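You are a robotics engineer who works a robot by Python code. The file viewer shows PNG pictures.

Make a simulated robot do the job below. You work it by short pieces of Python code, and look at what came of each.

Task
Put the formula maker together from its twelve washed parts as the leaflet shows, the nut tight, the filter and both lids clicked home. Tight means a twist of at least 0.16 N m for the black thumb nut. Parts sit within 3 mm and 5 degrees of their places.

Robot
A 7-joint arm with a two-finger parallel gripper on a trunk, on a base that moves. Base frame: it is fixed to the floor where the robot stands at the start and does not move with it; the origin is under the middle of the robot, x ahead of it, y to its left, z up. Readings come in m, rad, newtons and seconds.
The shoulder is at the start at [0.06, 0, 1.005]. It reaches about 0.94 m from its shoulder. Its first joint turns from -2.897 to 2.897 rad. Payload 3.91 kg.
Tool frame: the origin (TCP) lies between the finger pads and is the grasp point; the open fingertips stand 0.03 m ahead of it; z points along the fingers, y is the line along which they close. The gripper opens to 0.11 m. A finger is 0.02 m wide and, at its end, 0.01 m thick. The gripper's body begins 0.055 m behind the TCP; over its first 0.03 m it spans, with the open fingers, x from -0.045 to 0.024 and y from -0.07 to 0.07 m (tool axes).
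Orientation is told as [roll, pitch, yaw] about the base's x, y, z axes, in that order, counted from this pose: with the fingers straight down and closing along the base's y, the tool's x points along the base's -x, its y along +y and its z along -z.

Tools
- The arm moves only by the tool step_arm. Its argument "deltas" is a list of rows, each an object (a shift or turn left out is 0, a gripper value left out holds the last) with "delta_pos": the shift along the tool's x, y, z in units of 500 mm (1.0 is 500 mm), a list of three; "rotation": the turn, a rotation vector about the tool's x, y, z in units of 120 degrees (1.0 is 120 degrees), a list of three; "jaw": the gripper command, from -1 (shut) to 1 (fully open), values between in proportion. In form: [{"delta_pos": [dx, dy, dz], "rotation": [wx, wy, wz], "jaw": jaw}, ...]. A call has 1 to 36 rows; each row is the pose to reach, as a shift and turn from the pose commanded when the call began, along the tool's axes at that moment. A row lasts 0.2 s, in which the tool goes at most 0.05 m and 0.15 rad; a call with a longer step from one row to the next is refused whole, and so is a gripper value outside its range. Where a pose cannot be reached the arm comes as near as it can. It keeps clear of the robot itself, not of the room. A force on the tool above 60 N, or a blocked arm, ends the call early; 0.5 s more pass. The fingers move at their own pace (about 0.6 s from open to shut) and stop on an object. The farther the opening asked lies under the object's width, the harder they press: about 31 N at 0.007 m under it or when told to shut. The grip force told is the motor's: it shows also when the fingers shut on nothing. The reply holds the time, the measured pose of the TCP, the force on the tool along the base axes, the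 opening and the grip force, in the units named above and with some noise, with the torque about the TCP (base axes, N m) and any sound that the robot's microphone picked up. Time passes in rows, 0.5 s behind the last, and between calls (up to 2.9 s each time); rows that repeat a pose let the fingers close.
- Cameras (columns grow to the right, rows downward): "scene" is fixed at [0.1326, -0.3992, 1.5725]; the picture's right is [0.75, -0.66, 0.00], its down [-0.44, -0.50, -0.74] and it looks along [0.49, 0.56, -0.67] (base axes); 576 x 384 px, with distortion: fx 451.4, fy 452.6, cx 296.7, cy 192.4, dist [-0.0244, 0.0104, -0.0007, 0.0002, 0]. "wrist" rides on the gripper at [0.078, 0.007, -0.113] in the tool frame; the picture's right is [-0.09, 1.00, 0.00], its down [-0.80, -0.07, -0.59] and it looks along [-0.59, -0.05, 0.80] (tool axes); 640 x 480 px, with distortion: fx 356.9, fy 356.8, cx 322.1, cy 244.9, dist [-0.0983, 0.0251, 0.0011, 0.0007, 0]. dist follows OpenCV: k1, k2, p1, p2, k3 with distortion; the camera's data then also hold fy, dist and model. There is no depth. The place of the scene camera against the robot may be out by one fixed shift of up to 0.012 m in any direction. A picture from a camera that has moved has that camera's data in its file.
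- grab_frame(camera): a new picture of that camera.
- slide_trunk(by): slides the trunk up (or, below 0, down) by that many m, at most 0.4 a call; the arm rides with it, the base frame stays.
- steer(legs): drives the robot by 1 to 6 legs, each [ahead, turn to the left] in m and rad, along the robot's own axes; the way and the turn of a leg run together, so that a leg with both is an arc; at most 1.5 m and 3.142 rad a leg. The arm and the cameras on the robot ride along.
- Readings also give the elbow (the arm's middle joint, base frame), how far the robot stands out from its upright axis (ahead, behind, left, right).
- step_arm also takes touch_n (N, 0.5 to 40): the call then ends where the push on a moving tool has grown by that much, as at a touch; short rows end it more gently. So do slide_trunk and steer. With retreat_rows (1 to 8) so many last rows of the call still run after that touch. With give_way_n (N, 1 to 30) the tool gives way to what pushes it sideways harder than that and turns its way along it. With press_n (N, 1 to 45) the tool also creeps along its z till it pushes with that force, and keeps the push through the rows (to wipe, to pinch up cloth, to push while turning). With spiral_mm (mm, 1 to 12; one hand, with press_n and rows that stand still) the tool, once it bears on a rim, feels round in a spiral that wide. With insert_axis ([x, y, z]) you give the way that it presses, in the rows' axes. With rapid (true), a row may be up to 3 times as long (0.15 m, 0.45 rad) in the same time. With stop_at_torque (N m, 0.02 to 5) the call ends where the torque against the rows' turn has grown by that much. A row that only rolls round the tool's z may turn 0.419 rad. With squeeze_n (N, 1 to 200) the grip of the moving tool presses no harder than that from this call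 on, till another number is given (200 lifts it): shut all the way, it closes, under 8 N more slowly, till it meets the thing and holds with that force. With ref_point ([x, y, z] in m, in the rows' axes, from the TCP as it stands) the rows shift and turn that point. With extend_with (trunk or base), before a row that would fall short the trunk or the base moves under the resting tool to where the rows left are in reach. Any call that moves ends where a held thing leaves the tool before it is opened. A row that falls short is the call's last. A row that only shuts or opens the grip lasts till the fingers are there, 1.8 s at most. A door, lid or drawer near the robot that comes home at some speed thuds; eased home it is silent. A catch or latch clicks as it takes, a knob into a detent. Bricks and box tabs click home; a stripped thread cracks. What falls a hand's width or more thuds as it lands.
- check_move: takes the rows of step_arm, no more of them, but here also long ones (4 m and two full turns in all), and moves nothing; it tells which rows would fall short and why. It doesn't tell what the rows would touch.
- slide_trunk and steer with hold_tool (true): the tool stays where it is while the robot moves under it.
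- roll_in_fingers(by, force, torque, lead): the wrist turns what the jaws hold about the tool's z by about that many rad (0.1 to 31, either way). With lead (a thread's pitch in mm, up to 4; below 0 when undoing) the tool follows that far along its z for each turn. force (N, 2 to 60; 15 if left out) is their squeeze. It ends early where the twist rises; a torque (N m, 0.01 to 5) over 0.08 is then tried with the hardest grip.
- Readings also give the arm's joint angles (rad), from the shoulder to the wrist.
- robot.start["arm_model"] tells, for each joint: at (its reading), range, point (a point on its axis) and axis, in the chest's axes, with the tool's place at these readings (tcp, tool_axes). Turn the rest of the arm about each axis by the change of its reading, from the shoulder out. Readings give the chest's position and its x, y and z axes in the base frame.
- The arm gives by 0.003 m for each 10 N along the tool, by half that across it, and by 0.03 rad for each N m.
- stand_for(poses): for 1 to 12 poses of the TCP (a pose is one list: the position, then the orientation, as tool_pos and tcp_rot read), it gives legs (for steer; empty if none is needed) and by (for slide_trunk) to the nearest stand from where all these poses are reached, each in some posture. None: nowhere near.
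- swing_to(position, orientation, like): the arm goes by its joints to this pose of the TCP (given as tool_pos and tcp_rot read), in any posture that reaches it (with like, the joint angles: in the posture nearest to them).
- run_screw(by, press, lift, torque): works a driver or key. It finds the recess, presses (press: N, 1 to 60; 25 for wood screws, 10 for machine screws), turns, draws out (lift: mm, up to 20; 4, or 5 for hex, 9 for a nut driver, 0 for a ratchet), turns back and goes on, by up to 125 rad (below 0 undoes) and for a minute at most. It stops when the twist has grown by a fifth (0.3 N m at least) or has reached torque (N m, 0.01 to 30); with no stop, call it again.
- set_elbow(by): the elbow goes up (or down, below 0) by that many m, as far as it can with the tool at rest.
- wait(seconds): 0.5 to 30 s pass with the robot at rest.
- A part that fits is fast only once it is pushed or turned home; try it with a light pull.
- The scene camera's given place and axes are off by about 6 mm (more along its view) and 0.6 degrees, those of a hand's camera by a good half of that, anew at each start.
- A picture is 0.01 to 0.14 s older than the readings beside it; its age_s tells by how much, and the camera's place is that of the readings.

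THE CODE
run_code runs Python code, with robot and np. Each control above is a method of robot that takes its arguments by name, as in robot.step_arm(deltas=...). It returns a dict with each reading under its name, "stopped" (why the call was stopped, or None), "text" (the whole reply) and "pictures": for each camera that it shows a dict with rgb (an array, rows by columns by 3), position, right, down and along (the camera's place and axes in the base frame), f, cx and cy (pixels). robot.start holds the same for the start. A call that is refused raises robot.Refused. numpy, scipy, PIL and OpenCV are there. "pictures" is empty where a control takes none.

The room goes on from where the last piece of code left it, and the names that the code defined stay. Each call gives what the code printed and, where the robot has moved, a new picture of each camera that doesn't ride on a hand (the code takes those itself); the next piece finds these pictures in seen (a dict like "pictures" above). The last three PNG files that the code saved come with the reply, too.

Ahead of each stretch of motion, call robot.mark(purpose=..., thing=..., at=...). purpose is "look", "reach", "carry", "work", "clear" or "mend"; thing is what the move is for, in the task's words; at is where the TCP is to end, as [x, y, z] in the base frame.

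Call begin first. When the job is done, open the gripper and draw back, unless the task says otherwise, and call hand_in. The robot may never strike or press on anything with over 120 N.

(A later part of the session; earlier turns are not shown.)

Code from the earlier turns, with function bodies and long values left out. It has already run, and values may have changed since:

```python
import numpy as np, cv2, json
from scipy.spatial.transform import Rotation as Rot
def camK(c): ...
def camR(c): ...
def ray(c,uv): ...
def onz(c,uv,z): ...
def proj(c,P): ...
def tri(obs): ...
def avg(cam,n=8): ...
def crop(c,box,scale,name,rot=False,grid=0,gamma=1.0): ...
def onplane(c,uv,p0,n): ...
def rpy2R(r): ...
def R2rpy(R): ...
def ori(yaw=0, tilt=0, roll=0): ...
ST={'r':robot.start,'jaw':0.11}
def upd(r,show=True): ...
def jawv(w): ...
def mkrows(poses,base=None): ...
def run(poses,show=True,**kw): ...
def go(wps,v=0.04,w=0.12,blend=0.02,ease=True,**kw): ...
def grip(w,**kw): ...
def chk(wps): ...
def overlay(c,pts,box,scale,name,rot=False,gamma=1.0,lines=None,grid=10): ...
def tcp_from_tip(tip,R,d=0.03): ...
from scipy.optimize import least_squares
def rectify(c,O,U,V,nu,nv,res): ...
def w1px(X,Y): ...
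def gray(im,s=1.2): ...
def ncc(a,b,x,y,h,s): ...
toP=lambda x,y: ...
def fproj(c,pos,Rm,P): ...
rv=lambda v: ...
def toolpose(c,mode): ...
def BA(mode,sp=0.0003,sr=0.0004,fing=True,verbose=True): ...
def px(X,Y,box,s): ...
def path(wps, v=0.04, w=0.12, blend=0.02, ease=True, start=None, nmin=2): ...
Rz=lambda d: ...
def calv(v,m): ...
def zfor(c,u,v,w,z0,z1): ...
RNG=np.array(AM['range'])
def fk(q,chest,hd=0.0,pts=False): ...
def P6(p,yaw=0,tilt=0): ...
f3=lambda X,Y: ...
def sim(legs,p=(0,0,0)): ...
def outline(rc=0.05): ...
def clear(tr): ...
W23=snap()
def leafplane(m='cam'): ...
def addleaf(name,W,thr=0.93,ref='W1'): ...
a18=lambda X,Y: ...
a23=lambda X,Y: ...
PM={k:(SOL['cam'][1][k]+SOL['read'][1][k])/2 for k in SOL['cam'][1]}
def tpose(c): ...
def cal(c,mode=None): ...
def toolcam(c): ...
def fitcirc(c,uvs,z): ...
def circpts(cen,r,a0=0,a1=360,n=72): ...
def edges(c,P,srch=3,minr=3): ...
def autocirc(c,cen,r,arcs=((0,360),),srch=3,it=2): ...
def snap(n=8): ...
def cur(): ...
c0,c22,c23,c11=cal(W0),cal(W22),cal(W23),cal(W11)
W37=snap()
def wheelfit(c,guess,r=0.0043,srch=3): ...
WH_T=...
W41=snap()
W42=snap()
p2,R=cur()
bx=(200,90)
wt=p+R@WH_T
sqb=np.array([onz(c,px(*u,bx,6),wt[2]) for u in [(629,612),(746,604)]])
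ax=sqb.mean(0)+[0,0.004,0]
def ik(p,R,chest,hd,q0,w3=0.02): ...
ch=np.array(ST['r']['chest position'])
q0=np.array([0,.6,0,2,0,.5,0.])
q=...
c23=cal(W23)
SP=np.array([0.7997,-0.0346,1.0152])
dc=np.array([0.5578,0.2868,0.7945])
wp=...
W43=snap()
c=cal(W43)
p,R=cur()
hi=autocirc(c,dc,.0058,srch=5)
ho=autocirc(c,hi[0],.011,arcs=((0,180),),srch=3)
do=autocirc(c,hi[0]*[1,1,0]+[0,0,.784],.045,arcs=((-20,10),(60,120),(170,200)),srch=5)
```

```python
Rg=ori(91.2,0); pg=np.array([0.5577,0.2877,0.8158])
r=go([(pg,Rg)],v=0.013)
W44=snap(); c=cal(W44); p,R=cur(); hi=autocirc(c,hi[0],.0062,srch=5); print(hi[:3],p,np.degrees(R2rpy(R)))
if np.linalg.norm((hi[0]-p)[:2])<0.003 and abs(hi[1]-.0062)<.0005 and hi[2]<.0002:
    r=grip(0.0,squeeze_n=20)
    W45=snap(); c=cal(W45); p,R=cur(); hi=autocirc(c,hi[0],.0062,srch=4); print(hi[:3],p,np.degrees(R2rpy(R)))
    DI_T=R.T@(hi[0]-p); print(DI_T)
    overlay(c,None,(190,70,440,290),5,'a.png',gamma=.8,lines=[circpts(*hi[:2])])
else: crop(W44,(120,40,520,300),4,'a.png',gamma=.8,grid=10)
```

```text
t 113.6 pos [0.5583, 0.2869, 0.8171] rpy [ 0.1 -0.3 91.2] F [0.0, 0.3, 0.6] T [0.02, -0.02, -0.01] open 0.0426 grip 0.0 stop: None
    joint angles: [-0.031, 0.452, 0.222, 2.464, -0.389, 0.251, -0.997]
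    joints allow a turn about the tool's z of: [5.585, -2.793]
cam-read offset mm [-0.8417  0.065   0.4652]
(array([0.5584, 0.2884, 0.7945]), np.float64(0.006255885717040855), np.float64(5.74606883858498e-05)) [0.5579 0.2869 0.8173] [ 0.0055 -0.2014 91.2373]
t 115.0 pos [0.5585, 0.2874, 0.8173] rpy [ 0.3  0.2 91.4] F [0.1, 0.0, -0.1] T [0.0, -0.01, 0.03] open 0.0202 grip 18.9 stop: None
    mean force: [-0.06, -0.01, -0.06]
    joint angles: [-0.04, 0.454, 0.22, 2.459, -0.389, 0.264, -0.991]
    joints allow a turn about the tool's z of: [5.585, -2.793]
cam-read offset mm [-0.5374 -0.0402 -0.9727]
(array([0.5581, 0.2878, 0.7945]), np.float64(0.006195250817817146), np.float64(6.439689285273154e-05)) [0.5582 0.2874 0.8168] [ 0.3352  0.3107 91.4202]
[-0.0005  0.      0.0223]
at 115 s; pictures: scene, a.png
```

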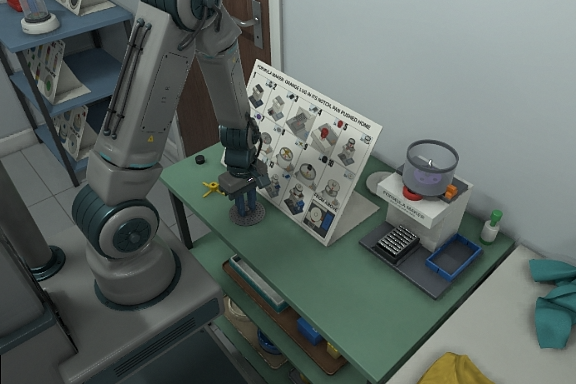

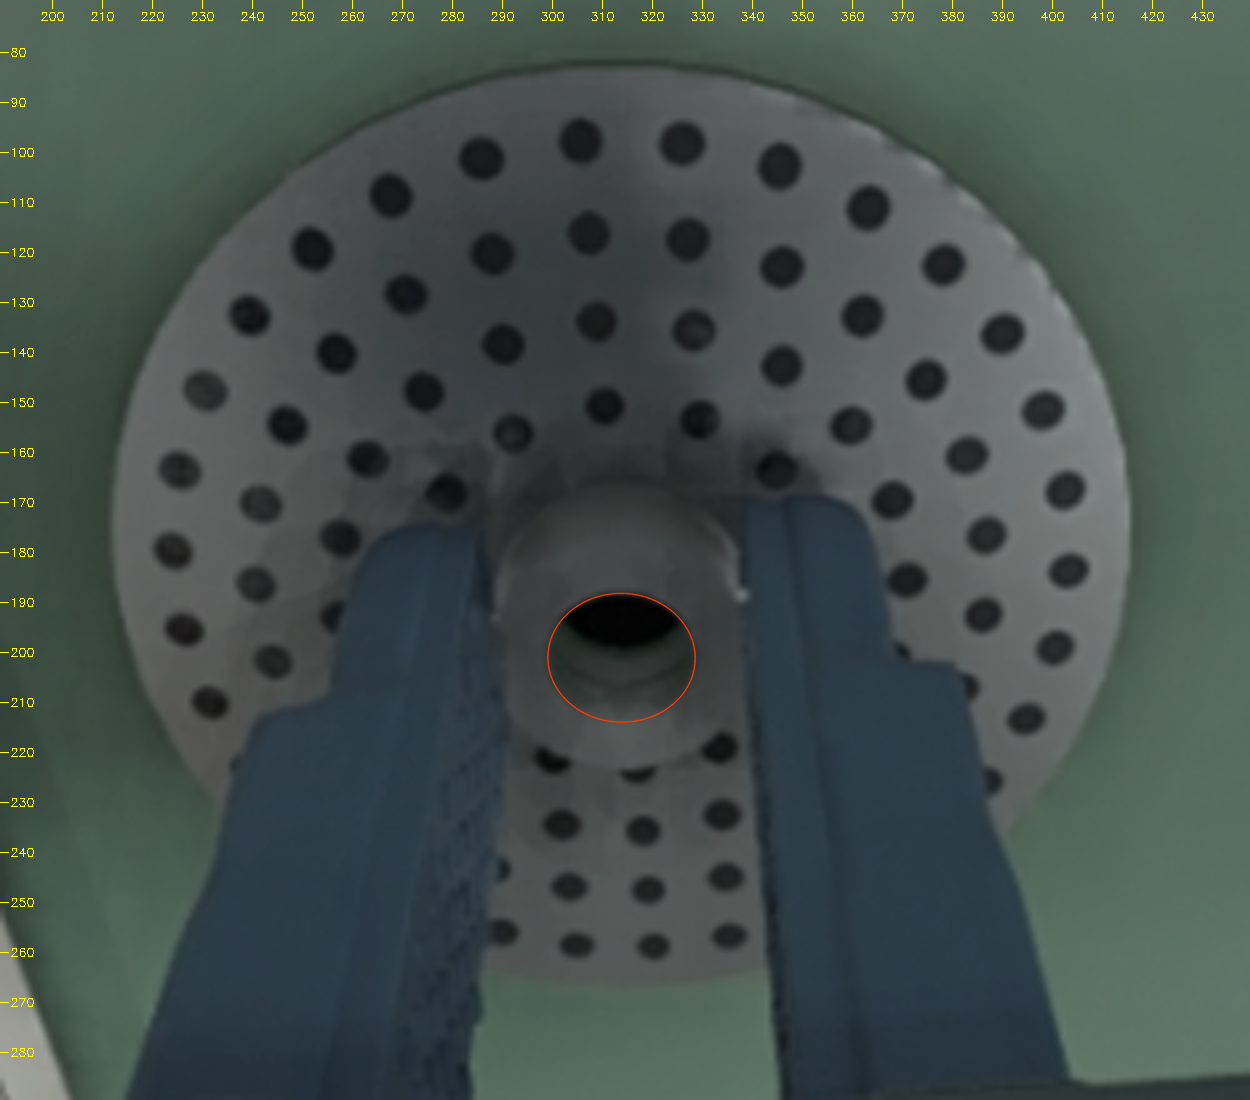

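```python
Rp=R.copy(); pp=np.r_[SP[:2],1.0254+0.005+0.0137]-Rp@DI_T
robot.mark(purpose='carry',thing='sieve disc',at=list(pp-[0,0,0.057]))
wp=[(p+[0,0,0.04],R,None,0.03),((0.585,0.14,0.98),Rp),((0.69,-0.005,1.095),Rp),(pp+[-0.004,0.001,0.026],Rp),(pp,Rp,None,0.012)]
r=go(wp,v=0.042,blend=0.016)
W46=snap(); c=cal(W46); p,R=cur()
hi=autocirc(c,p+R@DI_T,.0062,srch=3); print('hub',hi[:3],p+R@DI_T,np.degrees(R2rpy(R)))
do=autocirc(c,hi[0]-[0,0,.0105],.045,arcs=((-10,10),(70,110),(-170,-10)),srch=2); print('disc',do[:3])
overlay(c,None,(170,0,470,290),5,'a.png',gamma=.7,lines=[circpts(np.r_[SP[:2],1.0254],.051),circpts(*hi[:2])])
```

```text
t 118.9 pos [0.7992, -0.0375, 1.0632] rpy [ 0.3  0.3 91.4] F [-1.1, 0.1, -0.6] T [0.01, -0.02, -0.03] open 0.0202 grip 17.9 stop: None
    joint angles: [0.555, 0.641, 0.236, 1.164, -0.148, 1.356, -1.939]
    joints allow a turn about the tool's z of: [5.411, -1.222]
cam-read offset mm [-2.1397 -0.4772  1.1436]
hub (array([ 0.7983, -0.0372,  1.0415]), np.float64(0.006120584785633125), np.float64(0.00017739600849055545)) [ 0.798  -0.0373  1.0415] [ 0.3114  0.2985 91.4173]
disc (array([ 0.798 , -0.0377,  1.031 ]), np.float64(0.04503243484577556), np.float64(0.00017266805371332207))
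at 119 s; pictures: scene, a.png
```

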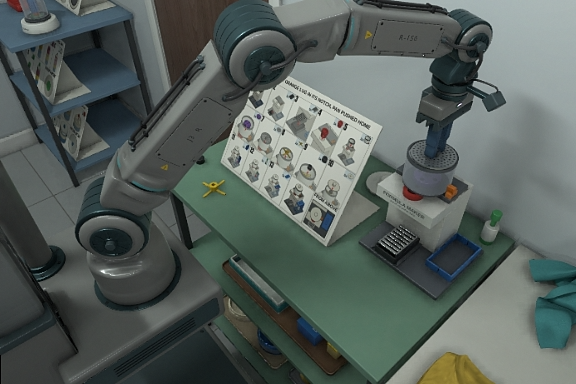

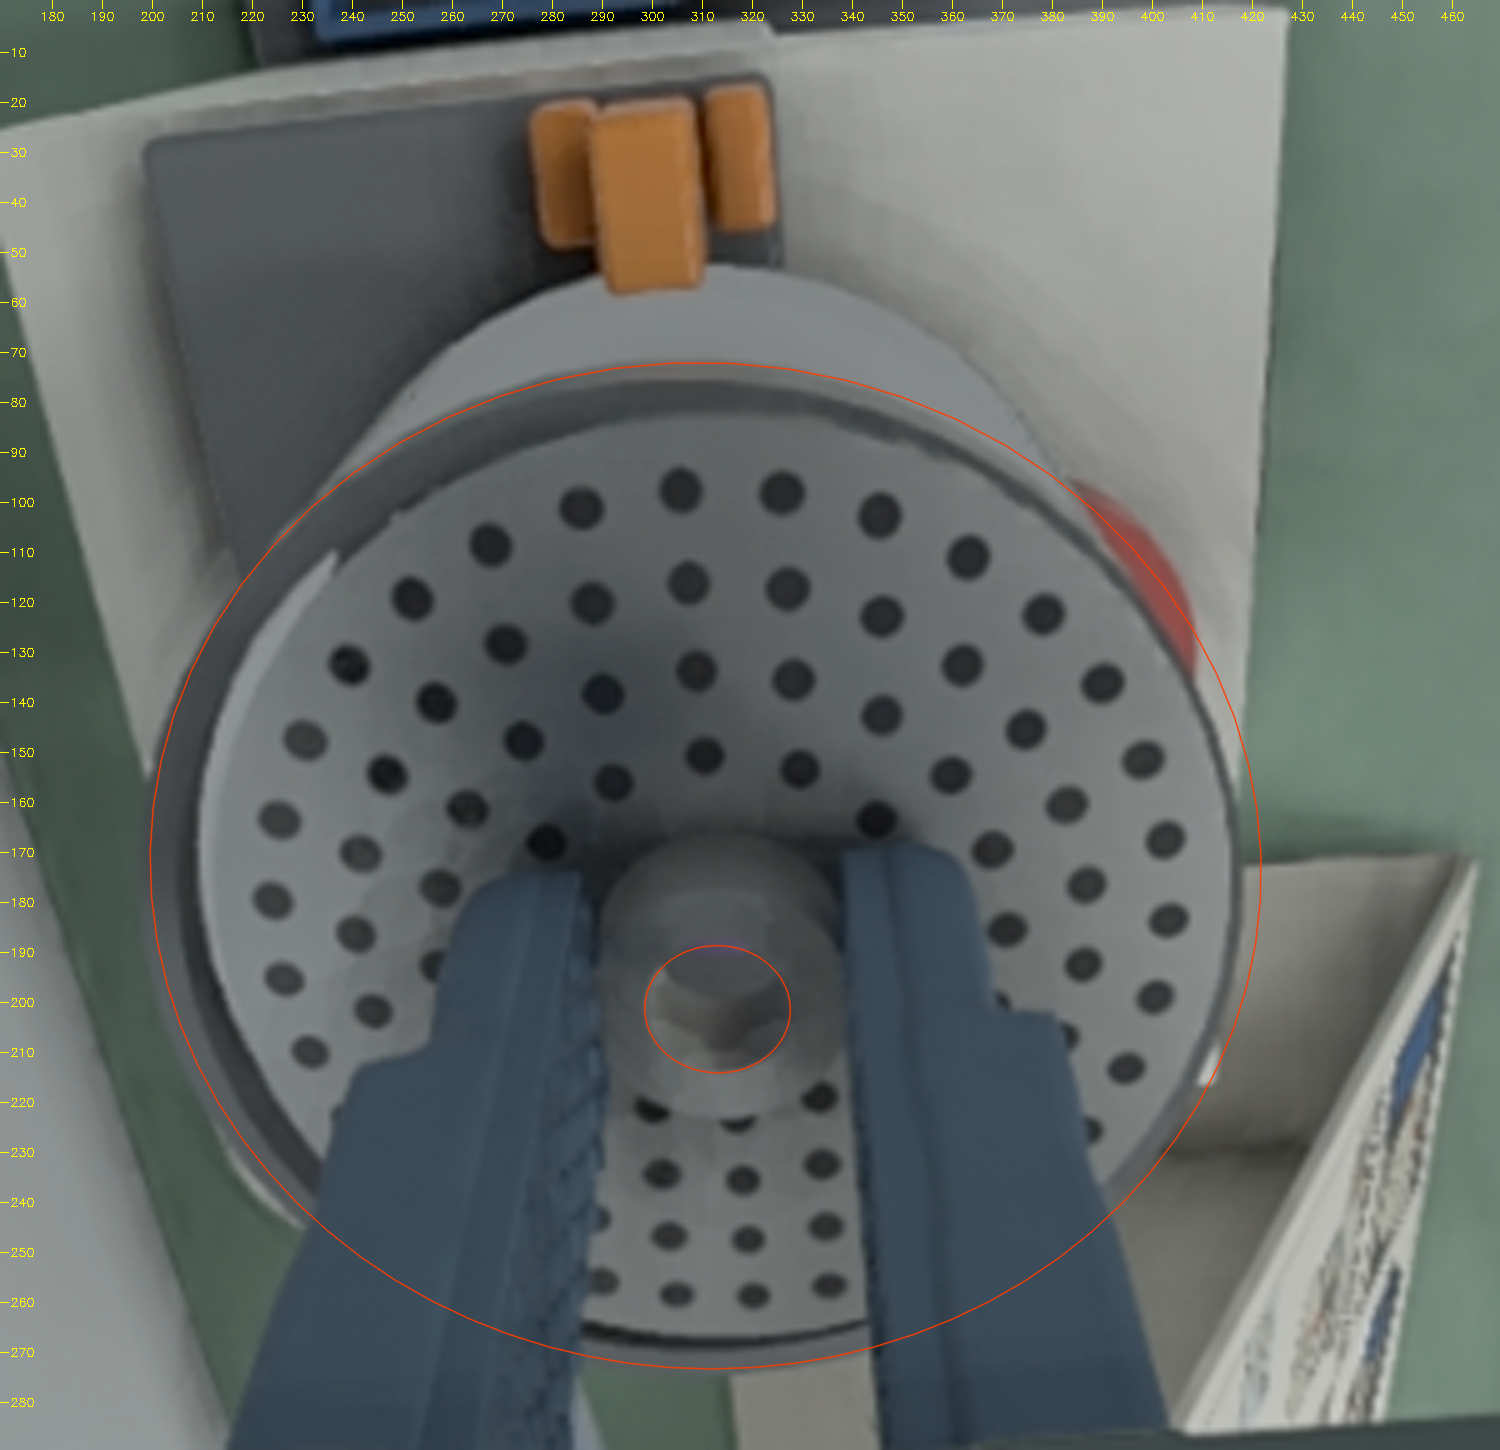

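```python
def rimfit(W,guess,arcs=((-15,25),(80,100),(160,195))):
    c=cal(W); E=[]
    for a0,a1 in arcs: E.append(edges(c,circpts(np.r_[guess[:2],1.0254],.0503,a0,a1,14),3).reshape(-1,2))
    return c,np.vstack(E)
c=cal(W46); bx=(170,0)
U46=[px(*u,bx,5) for u in [(141,880),(150,980),(172,1065),(205,1140),(712,1373),(620,1366),(820,1364),(1242,880),(1236,790),(700,381),(600,393),(800,388)]]
print(fitcirc(c,U46,1.0254))
c41=cal(W41); U41=[px(*u,(150,20),5) for u in [(226,760),(232,860),(250,935),(820,1315),(700,1300),(950,1300),(1421,780),(1410,670),(820,232),(700,246),(940,243)]]
print(fitcirc(c41,U41,1.0254))
c37=cal(W37); U37=[px(*u,(150,50),5) for u in [(165,700),(180,830),(220,950),(1472,700),(1455,850),(1460,600),(820,152),(680,167),(960,165)]]
print(fitcirc(c37,U37,1.0254))
for cc,u,bx_,s in ((c,[(737,232),(1288,8)],(170,0),5),(c37,[(510,270)],(240,0),6),(c41,[(862,89)],(150,20),5)): print([onz(cc,px(*v,bx_,s),.9684) for v in u])
```

```text
(array([ 0.8015, -0.0335,  1.0254]), np.float64(0.05096907007899469), np.float64(0.0006337835910919088))
(array([ 0.7991, -0.0344,  1.0254]), np.float64(0.051278053479364157), np.float64(0.0001532817320049049))
(array([ 0.7994, -0.0329,  1.0254]), np.float64(0.05126357429813614), np.float64(0.00016365380427423682))
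[array([ 0.7935, -0.0881,  0.9684]), array([ 0.7381, -0.1059,  0.9684])]
[array([ 0.7915, -0.0878,  0.9684])]
[array([ 0.7917, -0.0892,  0.9684])]
at 119 s; pictures: none, as the robot has not moved
```

```python
q=p+[0.0036,0.0031,0]
r=go([(q+[0,0,0.0],R,None,0.003),(q+[0,0,-0.016],R,None,0.004)],v=0.004,blend=0.0005,ease=False,touch_n=3)
W47=snap(); c=cal(W47); p,R=cur(); print(p+R@DI_T)
overlay(c,None,(170,0,470,300),5,'a.png',gamma=.7)
```

```text
t 120.6 pos [0.8017, -0.0332, 1.0475] rpy [ 0.3  0.2 91.4] F [0.4, -0.1, -0.8] T [-0.01, 0.0, -0.01] open 0.0202 grip 17.8 stop: None
    joint angles: [0.548, 0.653, 0.234, 1.19, -0.152, 1.318, -1.929]
    joints allow a turn about the tool's z of: [5.411, -1.222]
cam-read offset mm [-1.0277 -1.1052  0.6207]
[ 0.801  -0.0334  1.0255]
at 121 s; pictures: scene, a.png
```

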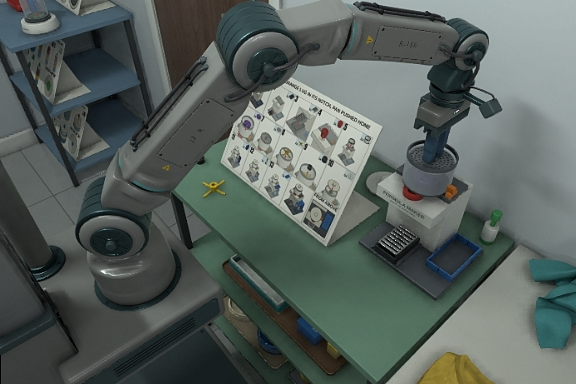

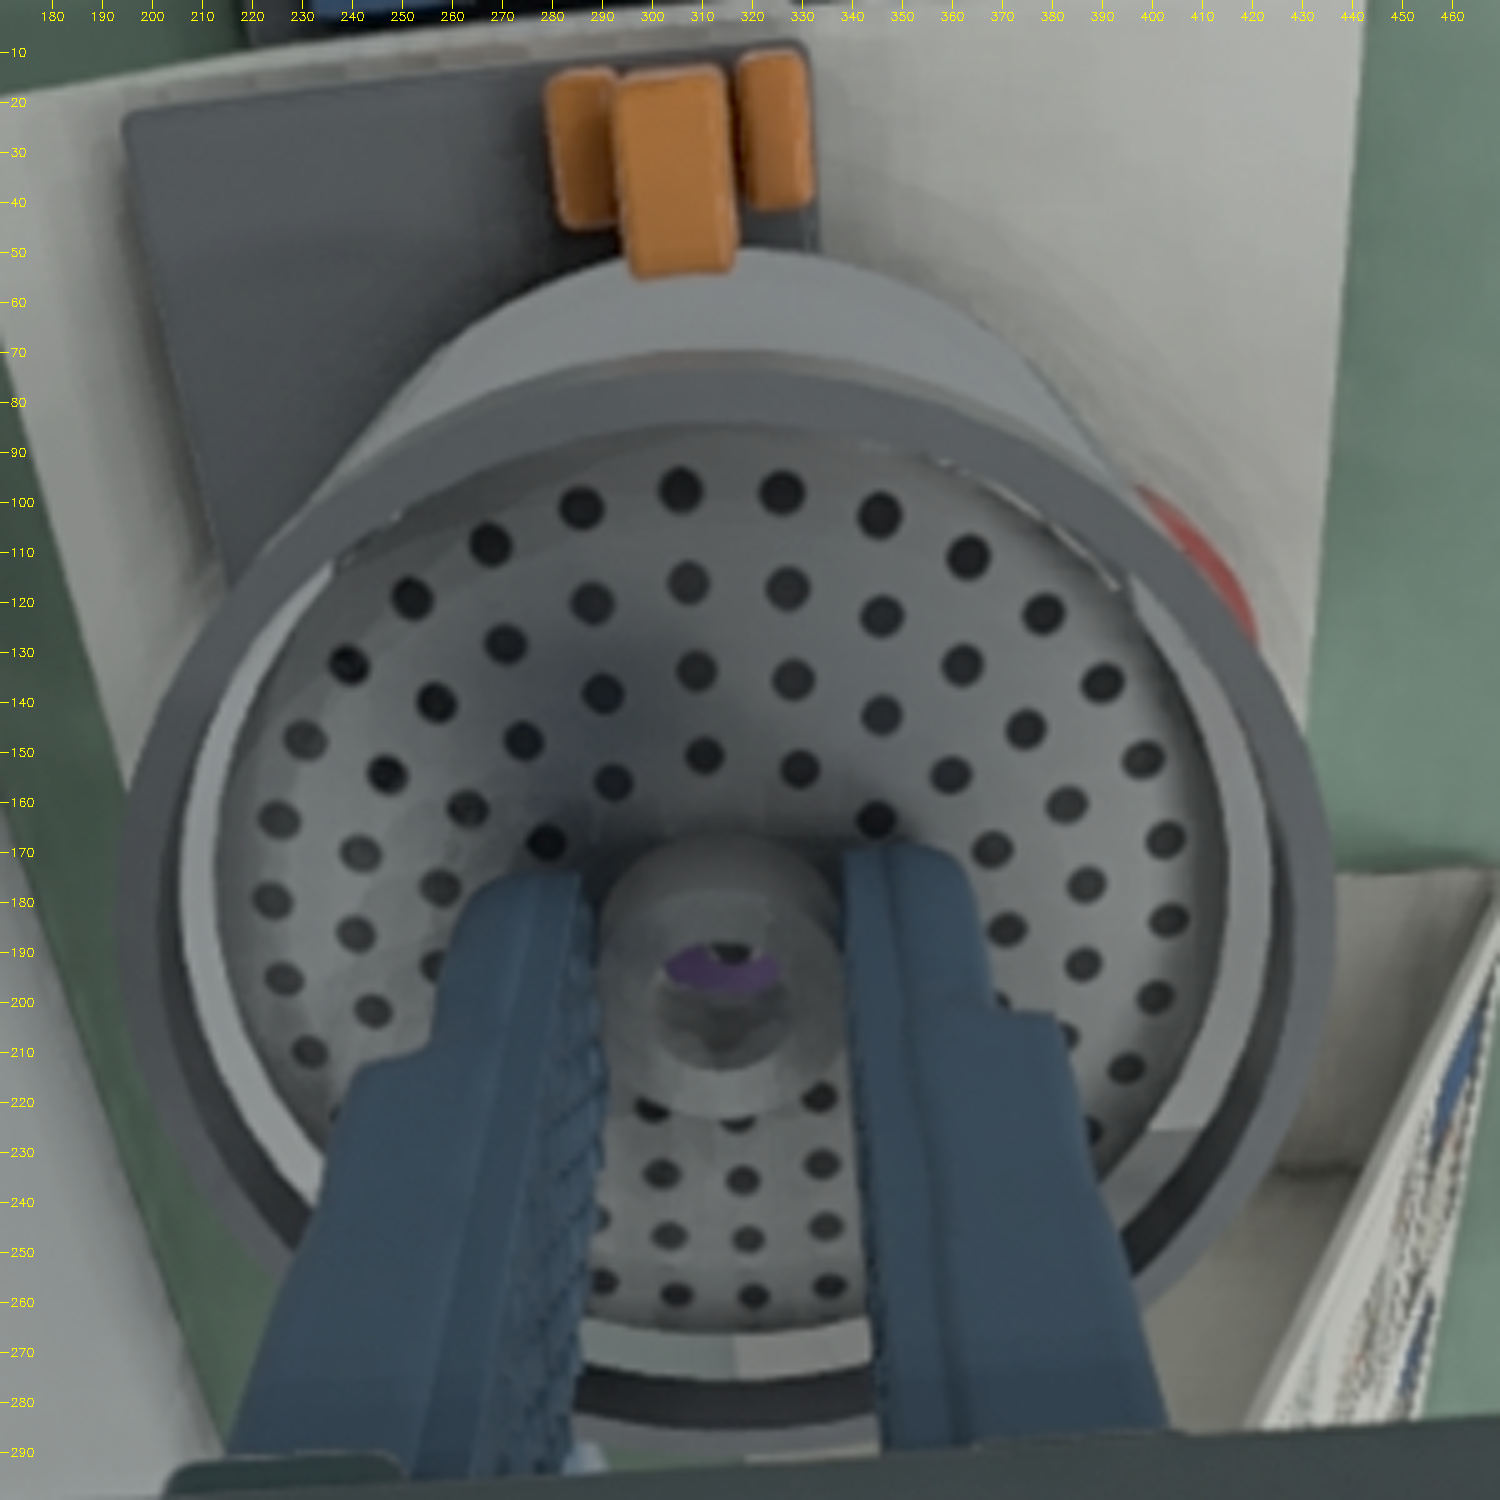

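```python
bx=(170,0); hub=p+R@DI_T
t=onz(c,px(732,965,bx,5),1.0152)-[0,0.002,0]; print('tip',t,'hub',hub)
rf=fitcirc(c,[px(*u,bx,5) for u in [(114,920),(125,1030),(165,1150),(1338,920),(1325,1050),(1280,1170),(720,366),(600,379),(850,380)]],1.0254); print(rf)
tgt=(t[:2]+rf[0][:2]+[0.0004,-0.0009])/2; dv=np.r_[tgt-hub[:2],0]; print(dv)
q=p+dv
r=go([(q+[0,0,-0.002],R,None,0.002),(q+[0,0,-0.016],R,None,0.003),(q+[0,0,-0.032],R,None,0.005),(q+[0,0,-0.043],R,None,0.003)],v=0.004,blend=0.0005,ease=False,touch_n=4)
W48=snap(); c=cal(W48); p2,R=cur(); print(p2-p,p2+R@DI_T)
crop(W48,(200,90,440,290),5,'a.png',gamma=.7,grid=10)
```

```text
tip [ 0.8002 -0.034   1.0152] hub [ 0.801  -0.0334  1.0255]
(array([ 0.8005, -0.0321,  1.0254]), np.float64(0.05174043946110699), np.float64(0.0002817250360506708))
[-0.0004 -0.0001  0.    ]
t 123.9 pos [0.8003, -0.0343, 1.0086] rpy [ 0.3  0.2 91.4] F [0.5, -0.3, 0.8] T [0.0, 0.0, -0.03] open 0.0202 grip 18.2 stop: stopped in row 13: the force on the tool changed by as much as was asked; the commanded pose now lies on the row's line, as far along as the tool got
    joint angles: [0.552, 0.674, 0.23, 1.264, -0.159, 1.223, -1.922]
    joints allow a turn about the tool's z of: [5.585, -1.396]
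    stopped in row 13: the force on the tool changed by as much as was asked; the commanded pose now lies on the row's line, as far along as the tool got
cam-read offset mm [ 0.152  -0.3255  0.979 ]
[-0.0008 -0.0007 -0.0387] [ 0.8002 -0.0341  0.9868]
at 124 s; pictures: scene, a.png
```

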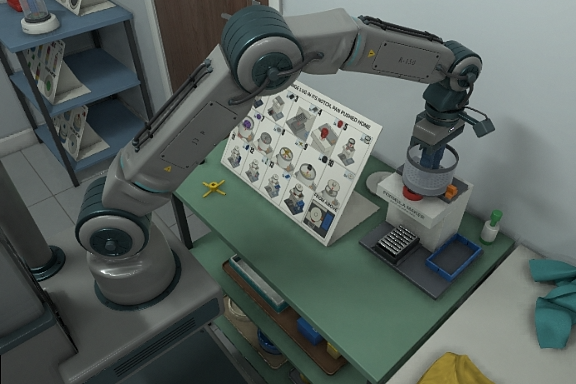

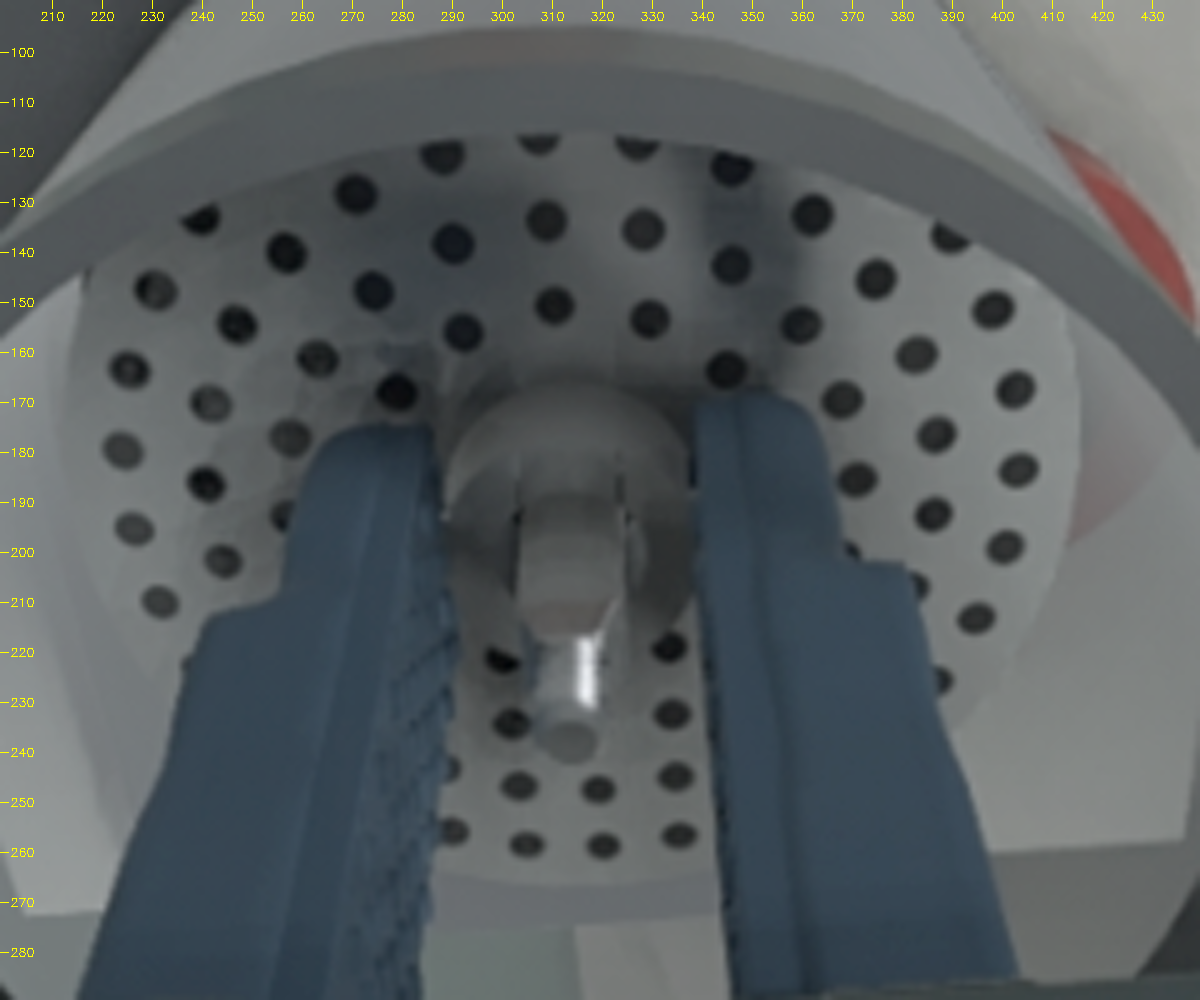

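```python
tips=np.array([onz(c22,f3(*u),.784) for u in [(1752,417),(1838,476),(1757,576),(1674,521)]]); sc=tips.mean(0)
sa=np.degrees(np.angle(np.exp(4j*np.arctan2(*(tips-sc).T[1::-1])).sum())/4); print(sc,sa,np.linalg.norm(tips-sc,axis=1))
p,R=cur()
robot.mark(purpose='clear',thing='sieve disc',at=list(p+[0,0,0.07]))
r=run([(p,R,0.044)]*2,show=False)
stc=PM['star']; Rg=ori(90+sa,0)
robot.mark(purpose='reach',thing='yellow stirrer',at=list(stc+[0,0,0.02]))
wp=[(p+[0,0,0.072],R,None,0.025),((0.67,0.05,1.075),R),((0.565,0.33,0.96),Rg),(stc+[0,0,0.085],Rg),(stc+[0,0,0.058],Rg,None,0.02)]
r=go(wp,v=0.042,blend=0.014)
W49=snap()
crop(W49,(220,60,420,240),7,'a.png',gamma=.8,grid=10)
```

```text
[0.545  0.4164 0.784 ] 13.31075953421285 [0.0401 0.0403 0.0401 0.0398]
t 129.3 pos [0.5465, 0.4169, 0.8561] rpy [ -0.2  -0.3 103. ] F [0.5, -0.9, 1.2] T [-0.02, -0.04, 0.02] open 0.0444 grip 0.0 stop: None
    joint angles: [-0.199, 0.422, 0.459, 2.328, -0.415, 0.461, -0.813]
    joints allow a turn about the tool's z of: [5.236, -2.967]
cam-read offset mm [-0.2931  1.3024 -0.0376]
at 129 s; pictures: scene, a.png
```

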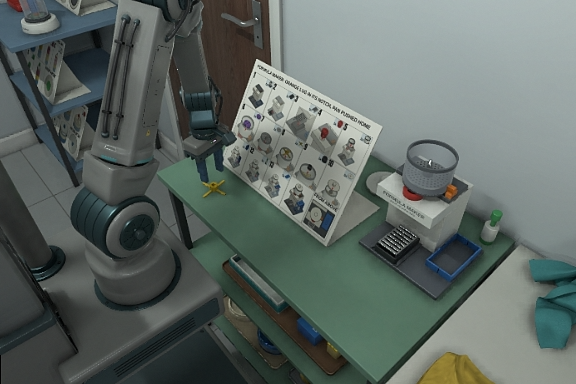

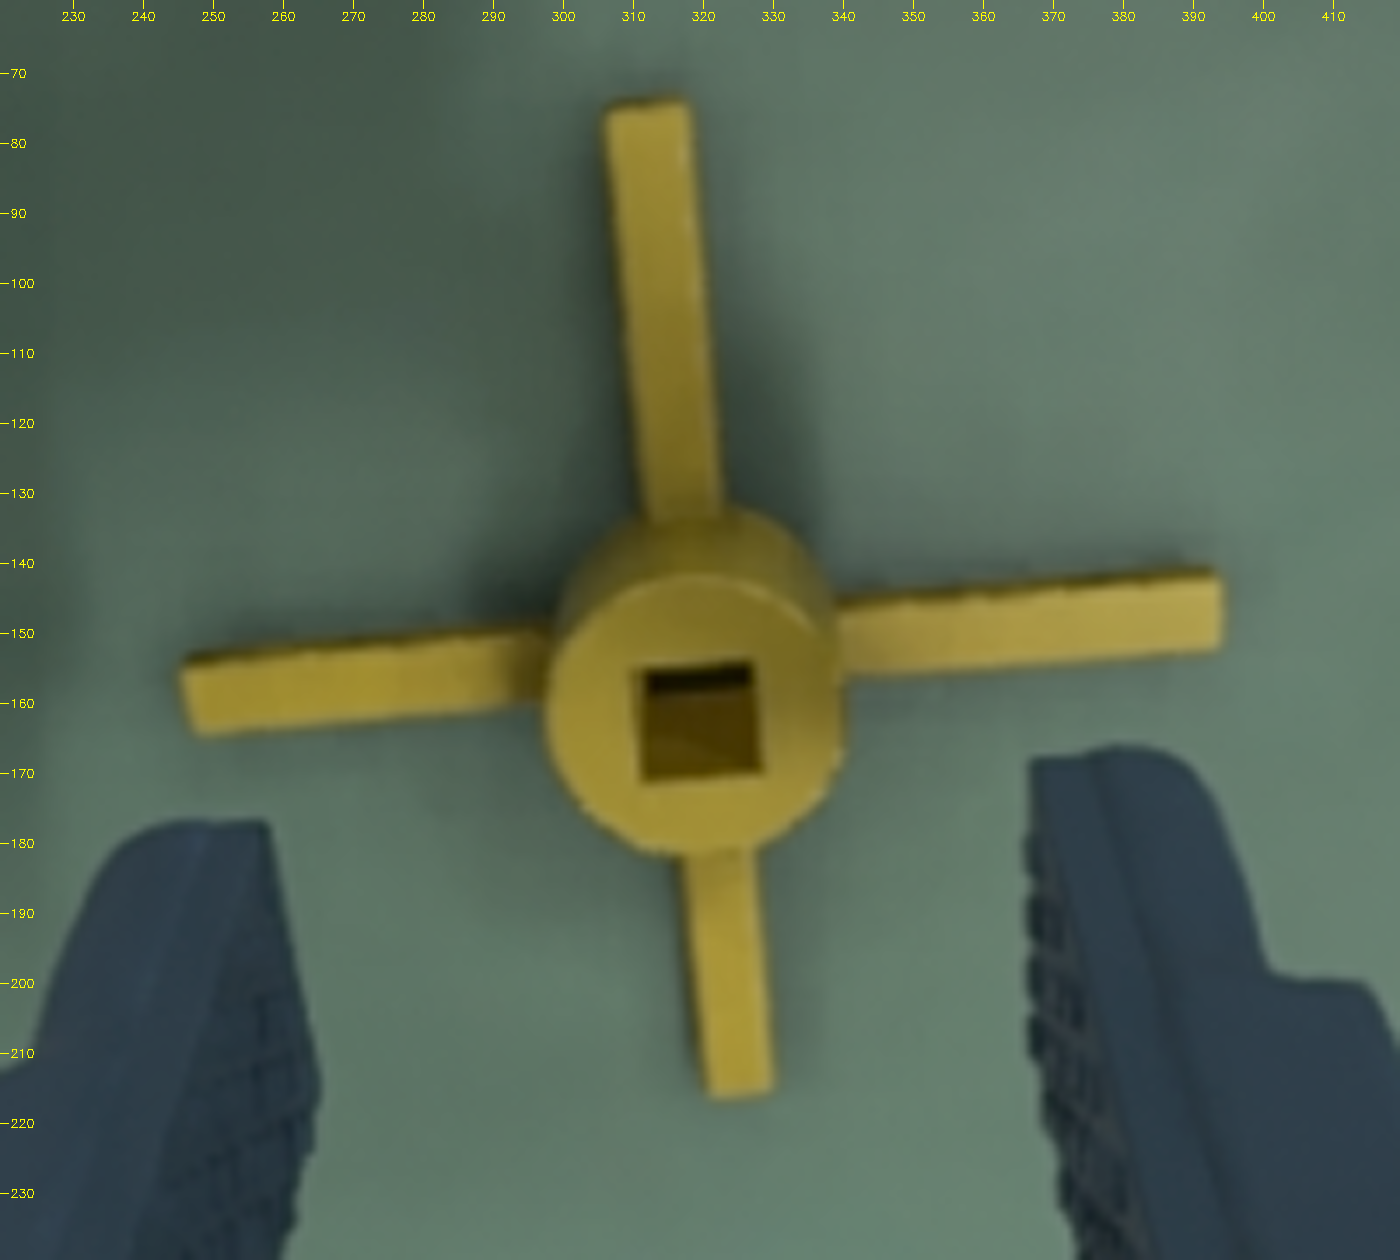

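```python
c=cal(W49); p,R=cur(); bx=(220,60); print(p,np.degrees(R2rpy(R)))
def arms(c,uv,z):
    T=np.array([onz(c,u,z) for u in uv]); sc=T.mean(0); return sc,np.degrees(np.angle(np.exp(4j*np.arctan2(*(T-sc).T[1::-1])).sum())/4),np.linalg.norm(T-sc,axis=1)
for z in (.784,.785): print(arms(c,[px(*u,bx,7) for u in [(647,103),(1223,611),(742,1096),(188,699)]],z))
for z in (.795,.796,.797,.798):
    sq=np.array([onz(c,px(*u,bx,7),z) for u in [(631,669),(753,660),(765,773),(640,783)]]); print(z,sq.mean(0),np.linalg.norm(sq-np.roll(sq,1,0),axis=1),autocirc(c,sq.mean(0),.011,arcs=((20,85),(120,185)),srch=2)[:2])
```

```text
[0.5464 0.4176 0.8561] [ -0.1644  -0.1979 103.0157]
(array([0.5442, 0.4168, 0.784 ]), np.float64(13.269684129462764), array([0.0399, 0.0397, 0.04  , 0.0397]))
(array([0.5443, 0.4164, 0.785 ]), np.float64(13.269684129462767), array([0.0397, 0.0395, 0.0398, 0.0395]))
0.795 [0.5442 0.4176 0.795 ] [0.009  0.0088 0.0089 0.0092] (array([0.5441, 0.4176, 0.795 ]), np.float64(0.010873152376469618))
0.796 [0.5443 0.4171 0.796 ] [0.0089 0.0087 0.0088 0.0092] (array([0.5442, 0.4173, 0.796 ]), np.float64(0.010713132191883702))
0.797 [0.5444 0.4167 0.797 ] [0.0089 0.0087 0.0088 0.0091] (array([0.5443, 0.4168, 0.797 ]), np.float64(0.01066643144713303))
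0.798 [0.5444 0.4163 0.798 ] [0.0088 0.0086 0.0087 0.0091] (array([0.5443, 0.4163, 0.798 ]), np.float64(0.010649486871751391))
at 129 s; pictures: none, as the robot has not moved
```

```python
Rg=ori(103.2,0); pg=np.array([0.5443,0.4168,0.8165])
r=go([(pg,Rg)],v=0.013)
W50=snap(); c=cal(W50); p,R=cur(); ho=autocirc(c,np.array([0.5443,0.4168,.7968]),.0107,arcs=((20,85),(120,185),(-140,-100),(-60,-20)),srch=4); print(ho[:3],p,np.degrees(R2rpy(R)))
if np.linalg.norm((ho[0]-p)[:2])<0.003 and abs(ho[1]-.0107)<.0008:
    r=grip(0.0,squeeze_n=20)
    W51=snap(); c=cal(W51); p,R=cur()
    crop(W51,(210,80,420,270),7,'a.png',gamma=.8,grid=10)
else: crop(W50,(120,40,520,300),4,'a.png',gamma=.8,grid=10)
```

```text
t 130.9 pos [0.5441, 0.4175, 0.8155] rpy [ -0.1  -0.3 103. ] F [-0.4, -0.3, -1.2] T [-0.01, -0.01, 0.0] open 0.0444 grip 0.0 stop: None
    joint angles: [-0.3, 0.52, 0.349, 2.339, -0.513, 0.347, -0.716]
    joints allow a turn about the tool's z of: [5.411, -2.967]
cam-read offset mm [-0.0048  0.1553  0.9813]
(array([0.5449, 0.4163, 0.7968]), np.float64(0.01091137831315697), np.float64(0.00012314227620414576)) [0.5441 0.4176 0.816 ] [ -0.1304  -0.2027 102.9781]
t 132.3 pos [0.5462, 0.4188, 0.8145] rpy [ -0.2  -0.3 102.9] F [0.9, -0.2, 0.5] T [0.02, -0.02, 0.02] open 0.021 grip 18.5 stop: None
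    mean force: [0.03, 0.05, 0.06]
    joint angles: [-0.302, 0.522, 0.347, 2.337, -0.515, 0.347, -0.716]
    joints allow a turn about the tool's z of: [5.411, -2.967]
cam-read offset mm [-1.2768 -1.7926  1.7453]
at 132 s; pictures: scene, a.png
```

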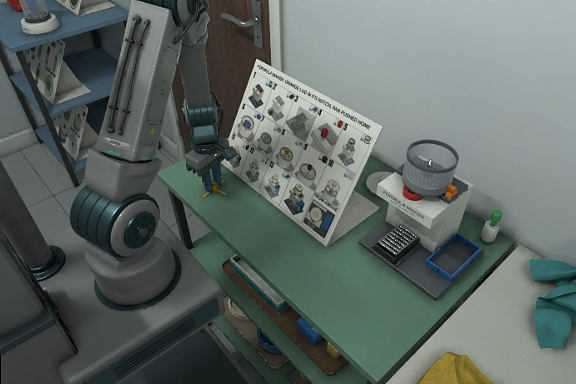

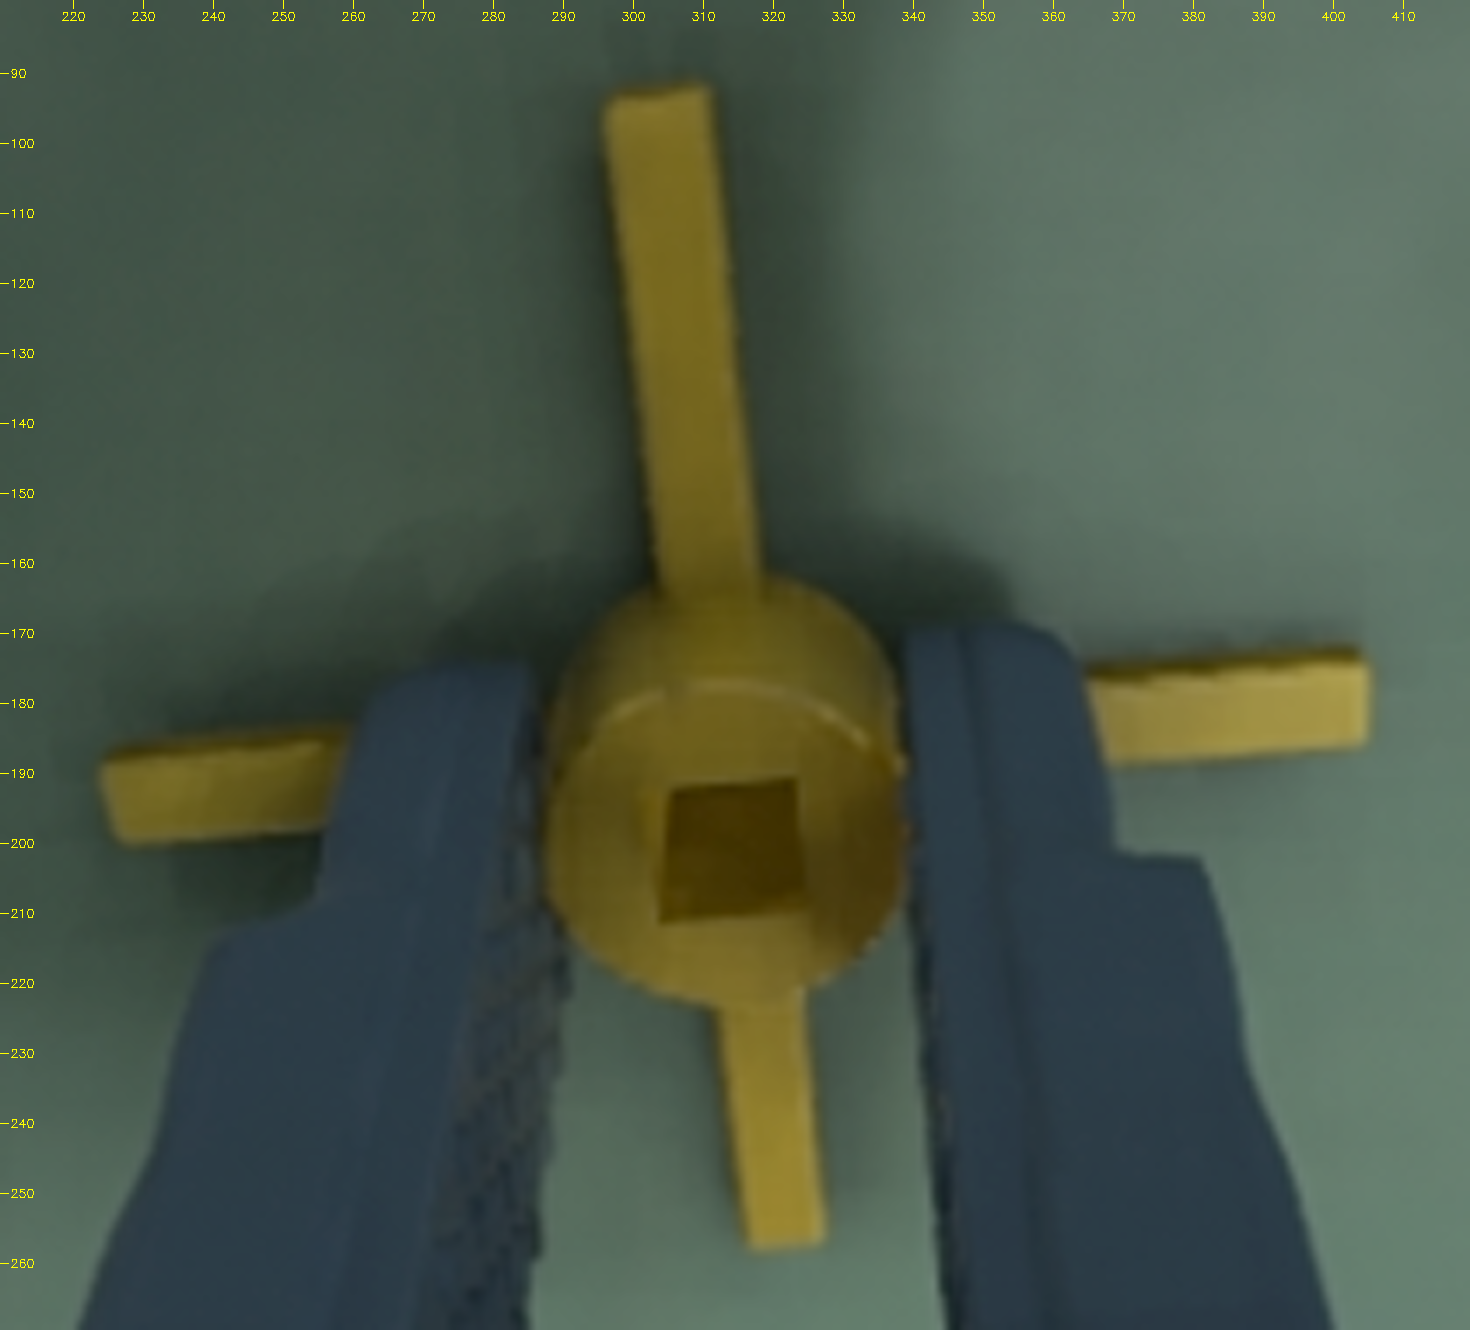

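```python
bx=(210,80); UVA=[px(*u,bx,7) for u in [(657,94),(1370,702),(789,1248),(110,803)]]
zs=np.linspace(.780,.790,101); za=zs[np.argmin([abs(arms(c,UVA,z)[2].mean()-.0398) for z in zs])]
sc,sa,rr=arms(c,UVA,za); print(za,sc,sa,rr)
sq=np.array([onz(c,px(*u,bx,7),za+.0128) for u in [(644,792),(797,777),(808,908),(658,924)]]); print(sq.mean(0),np.linalg.norm(sq-np.roll(sq,1,0),axis=1))
STB=np.r_[(sc[:2]+sq.mean(0)[:2])/2,za-0.0033]; ST_T=R.T@(STB-p); print(ST_T)
Rp=Rz(1.05-sa)@R; pp=np.r_[0.8002,-0.0341,1.0152+0.007]-Rp@ST_T
robot.mark(purpose='carry',thing='yellow stirrer',at=list(pp-[0,0,0.035]))
wp=[(p+[0,0,0.04],R,None,0.03),((0.575,0.20,0.98),Rp),((0.69,-0.005,1.09),Rp),(pp+[-0.003,0.001,0.03],Rp),(pp,Rp,None,0.01)]
r=go(wp,v=0.042,blend=0.016)
W52=snap(); c=cal(W52); p,R=cur(); print(p+R@ST_T,np.degrees(R2rpy(R)),arms(c,UVA,(p+R@ST_T)[2]+.0033))
overlay(c,None,(170,0,470,300),5,'a.png',gamma=.7)
```

```text
0.7845 [0.5458 0.4162 0.7845] 13.302238689342884 [0.0398 0.0396 0.04   0.0397]
[0.5459 0.416  0.7973] [0.0089 0.0088 0.0087 0.0089]
[0.0019 0.0002 0.0342]
t 137.0 pos [0.8026, -0.0288, 1.0579] rpy [-0.3  0.1 90.9] F [-0.6, 0.3, 0.4] T [0.0, 0.0, -0.01] open 0.021 grip 17.8 stop: None
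    joint angles: [0.552, 0.642, 0.25, 1.183, -0.152, 1.328, -1.911]
    joints allow a turn about the tool's z of: [5.411, -1.222]
cam-read offset mm [ 0.6566 -1.1565 -0.2357]
[ 0.8029 -0.0314  1.0236] [-0.3347  0.0963 90.8729] (array([ 0.8029, -0.0313,  1.0269]), np.float64(1.2402967195031027), array([0.0398, 0.0396, 0.0398, 0.0397]))
at 137 s; pictures: scene, a.png
```

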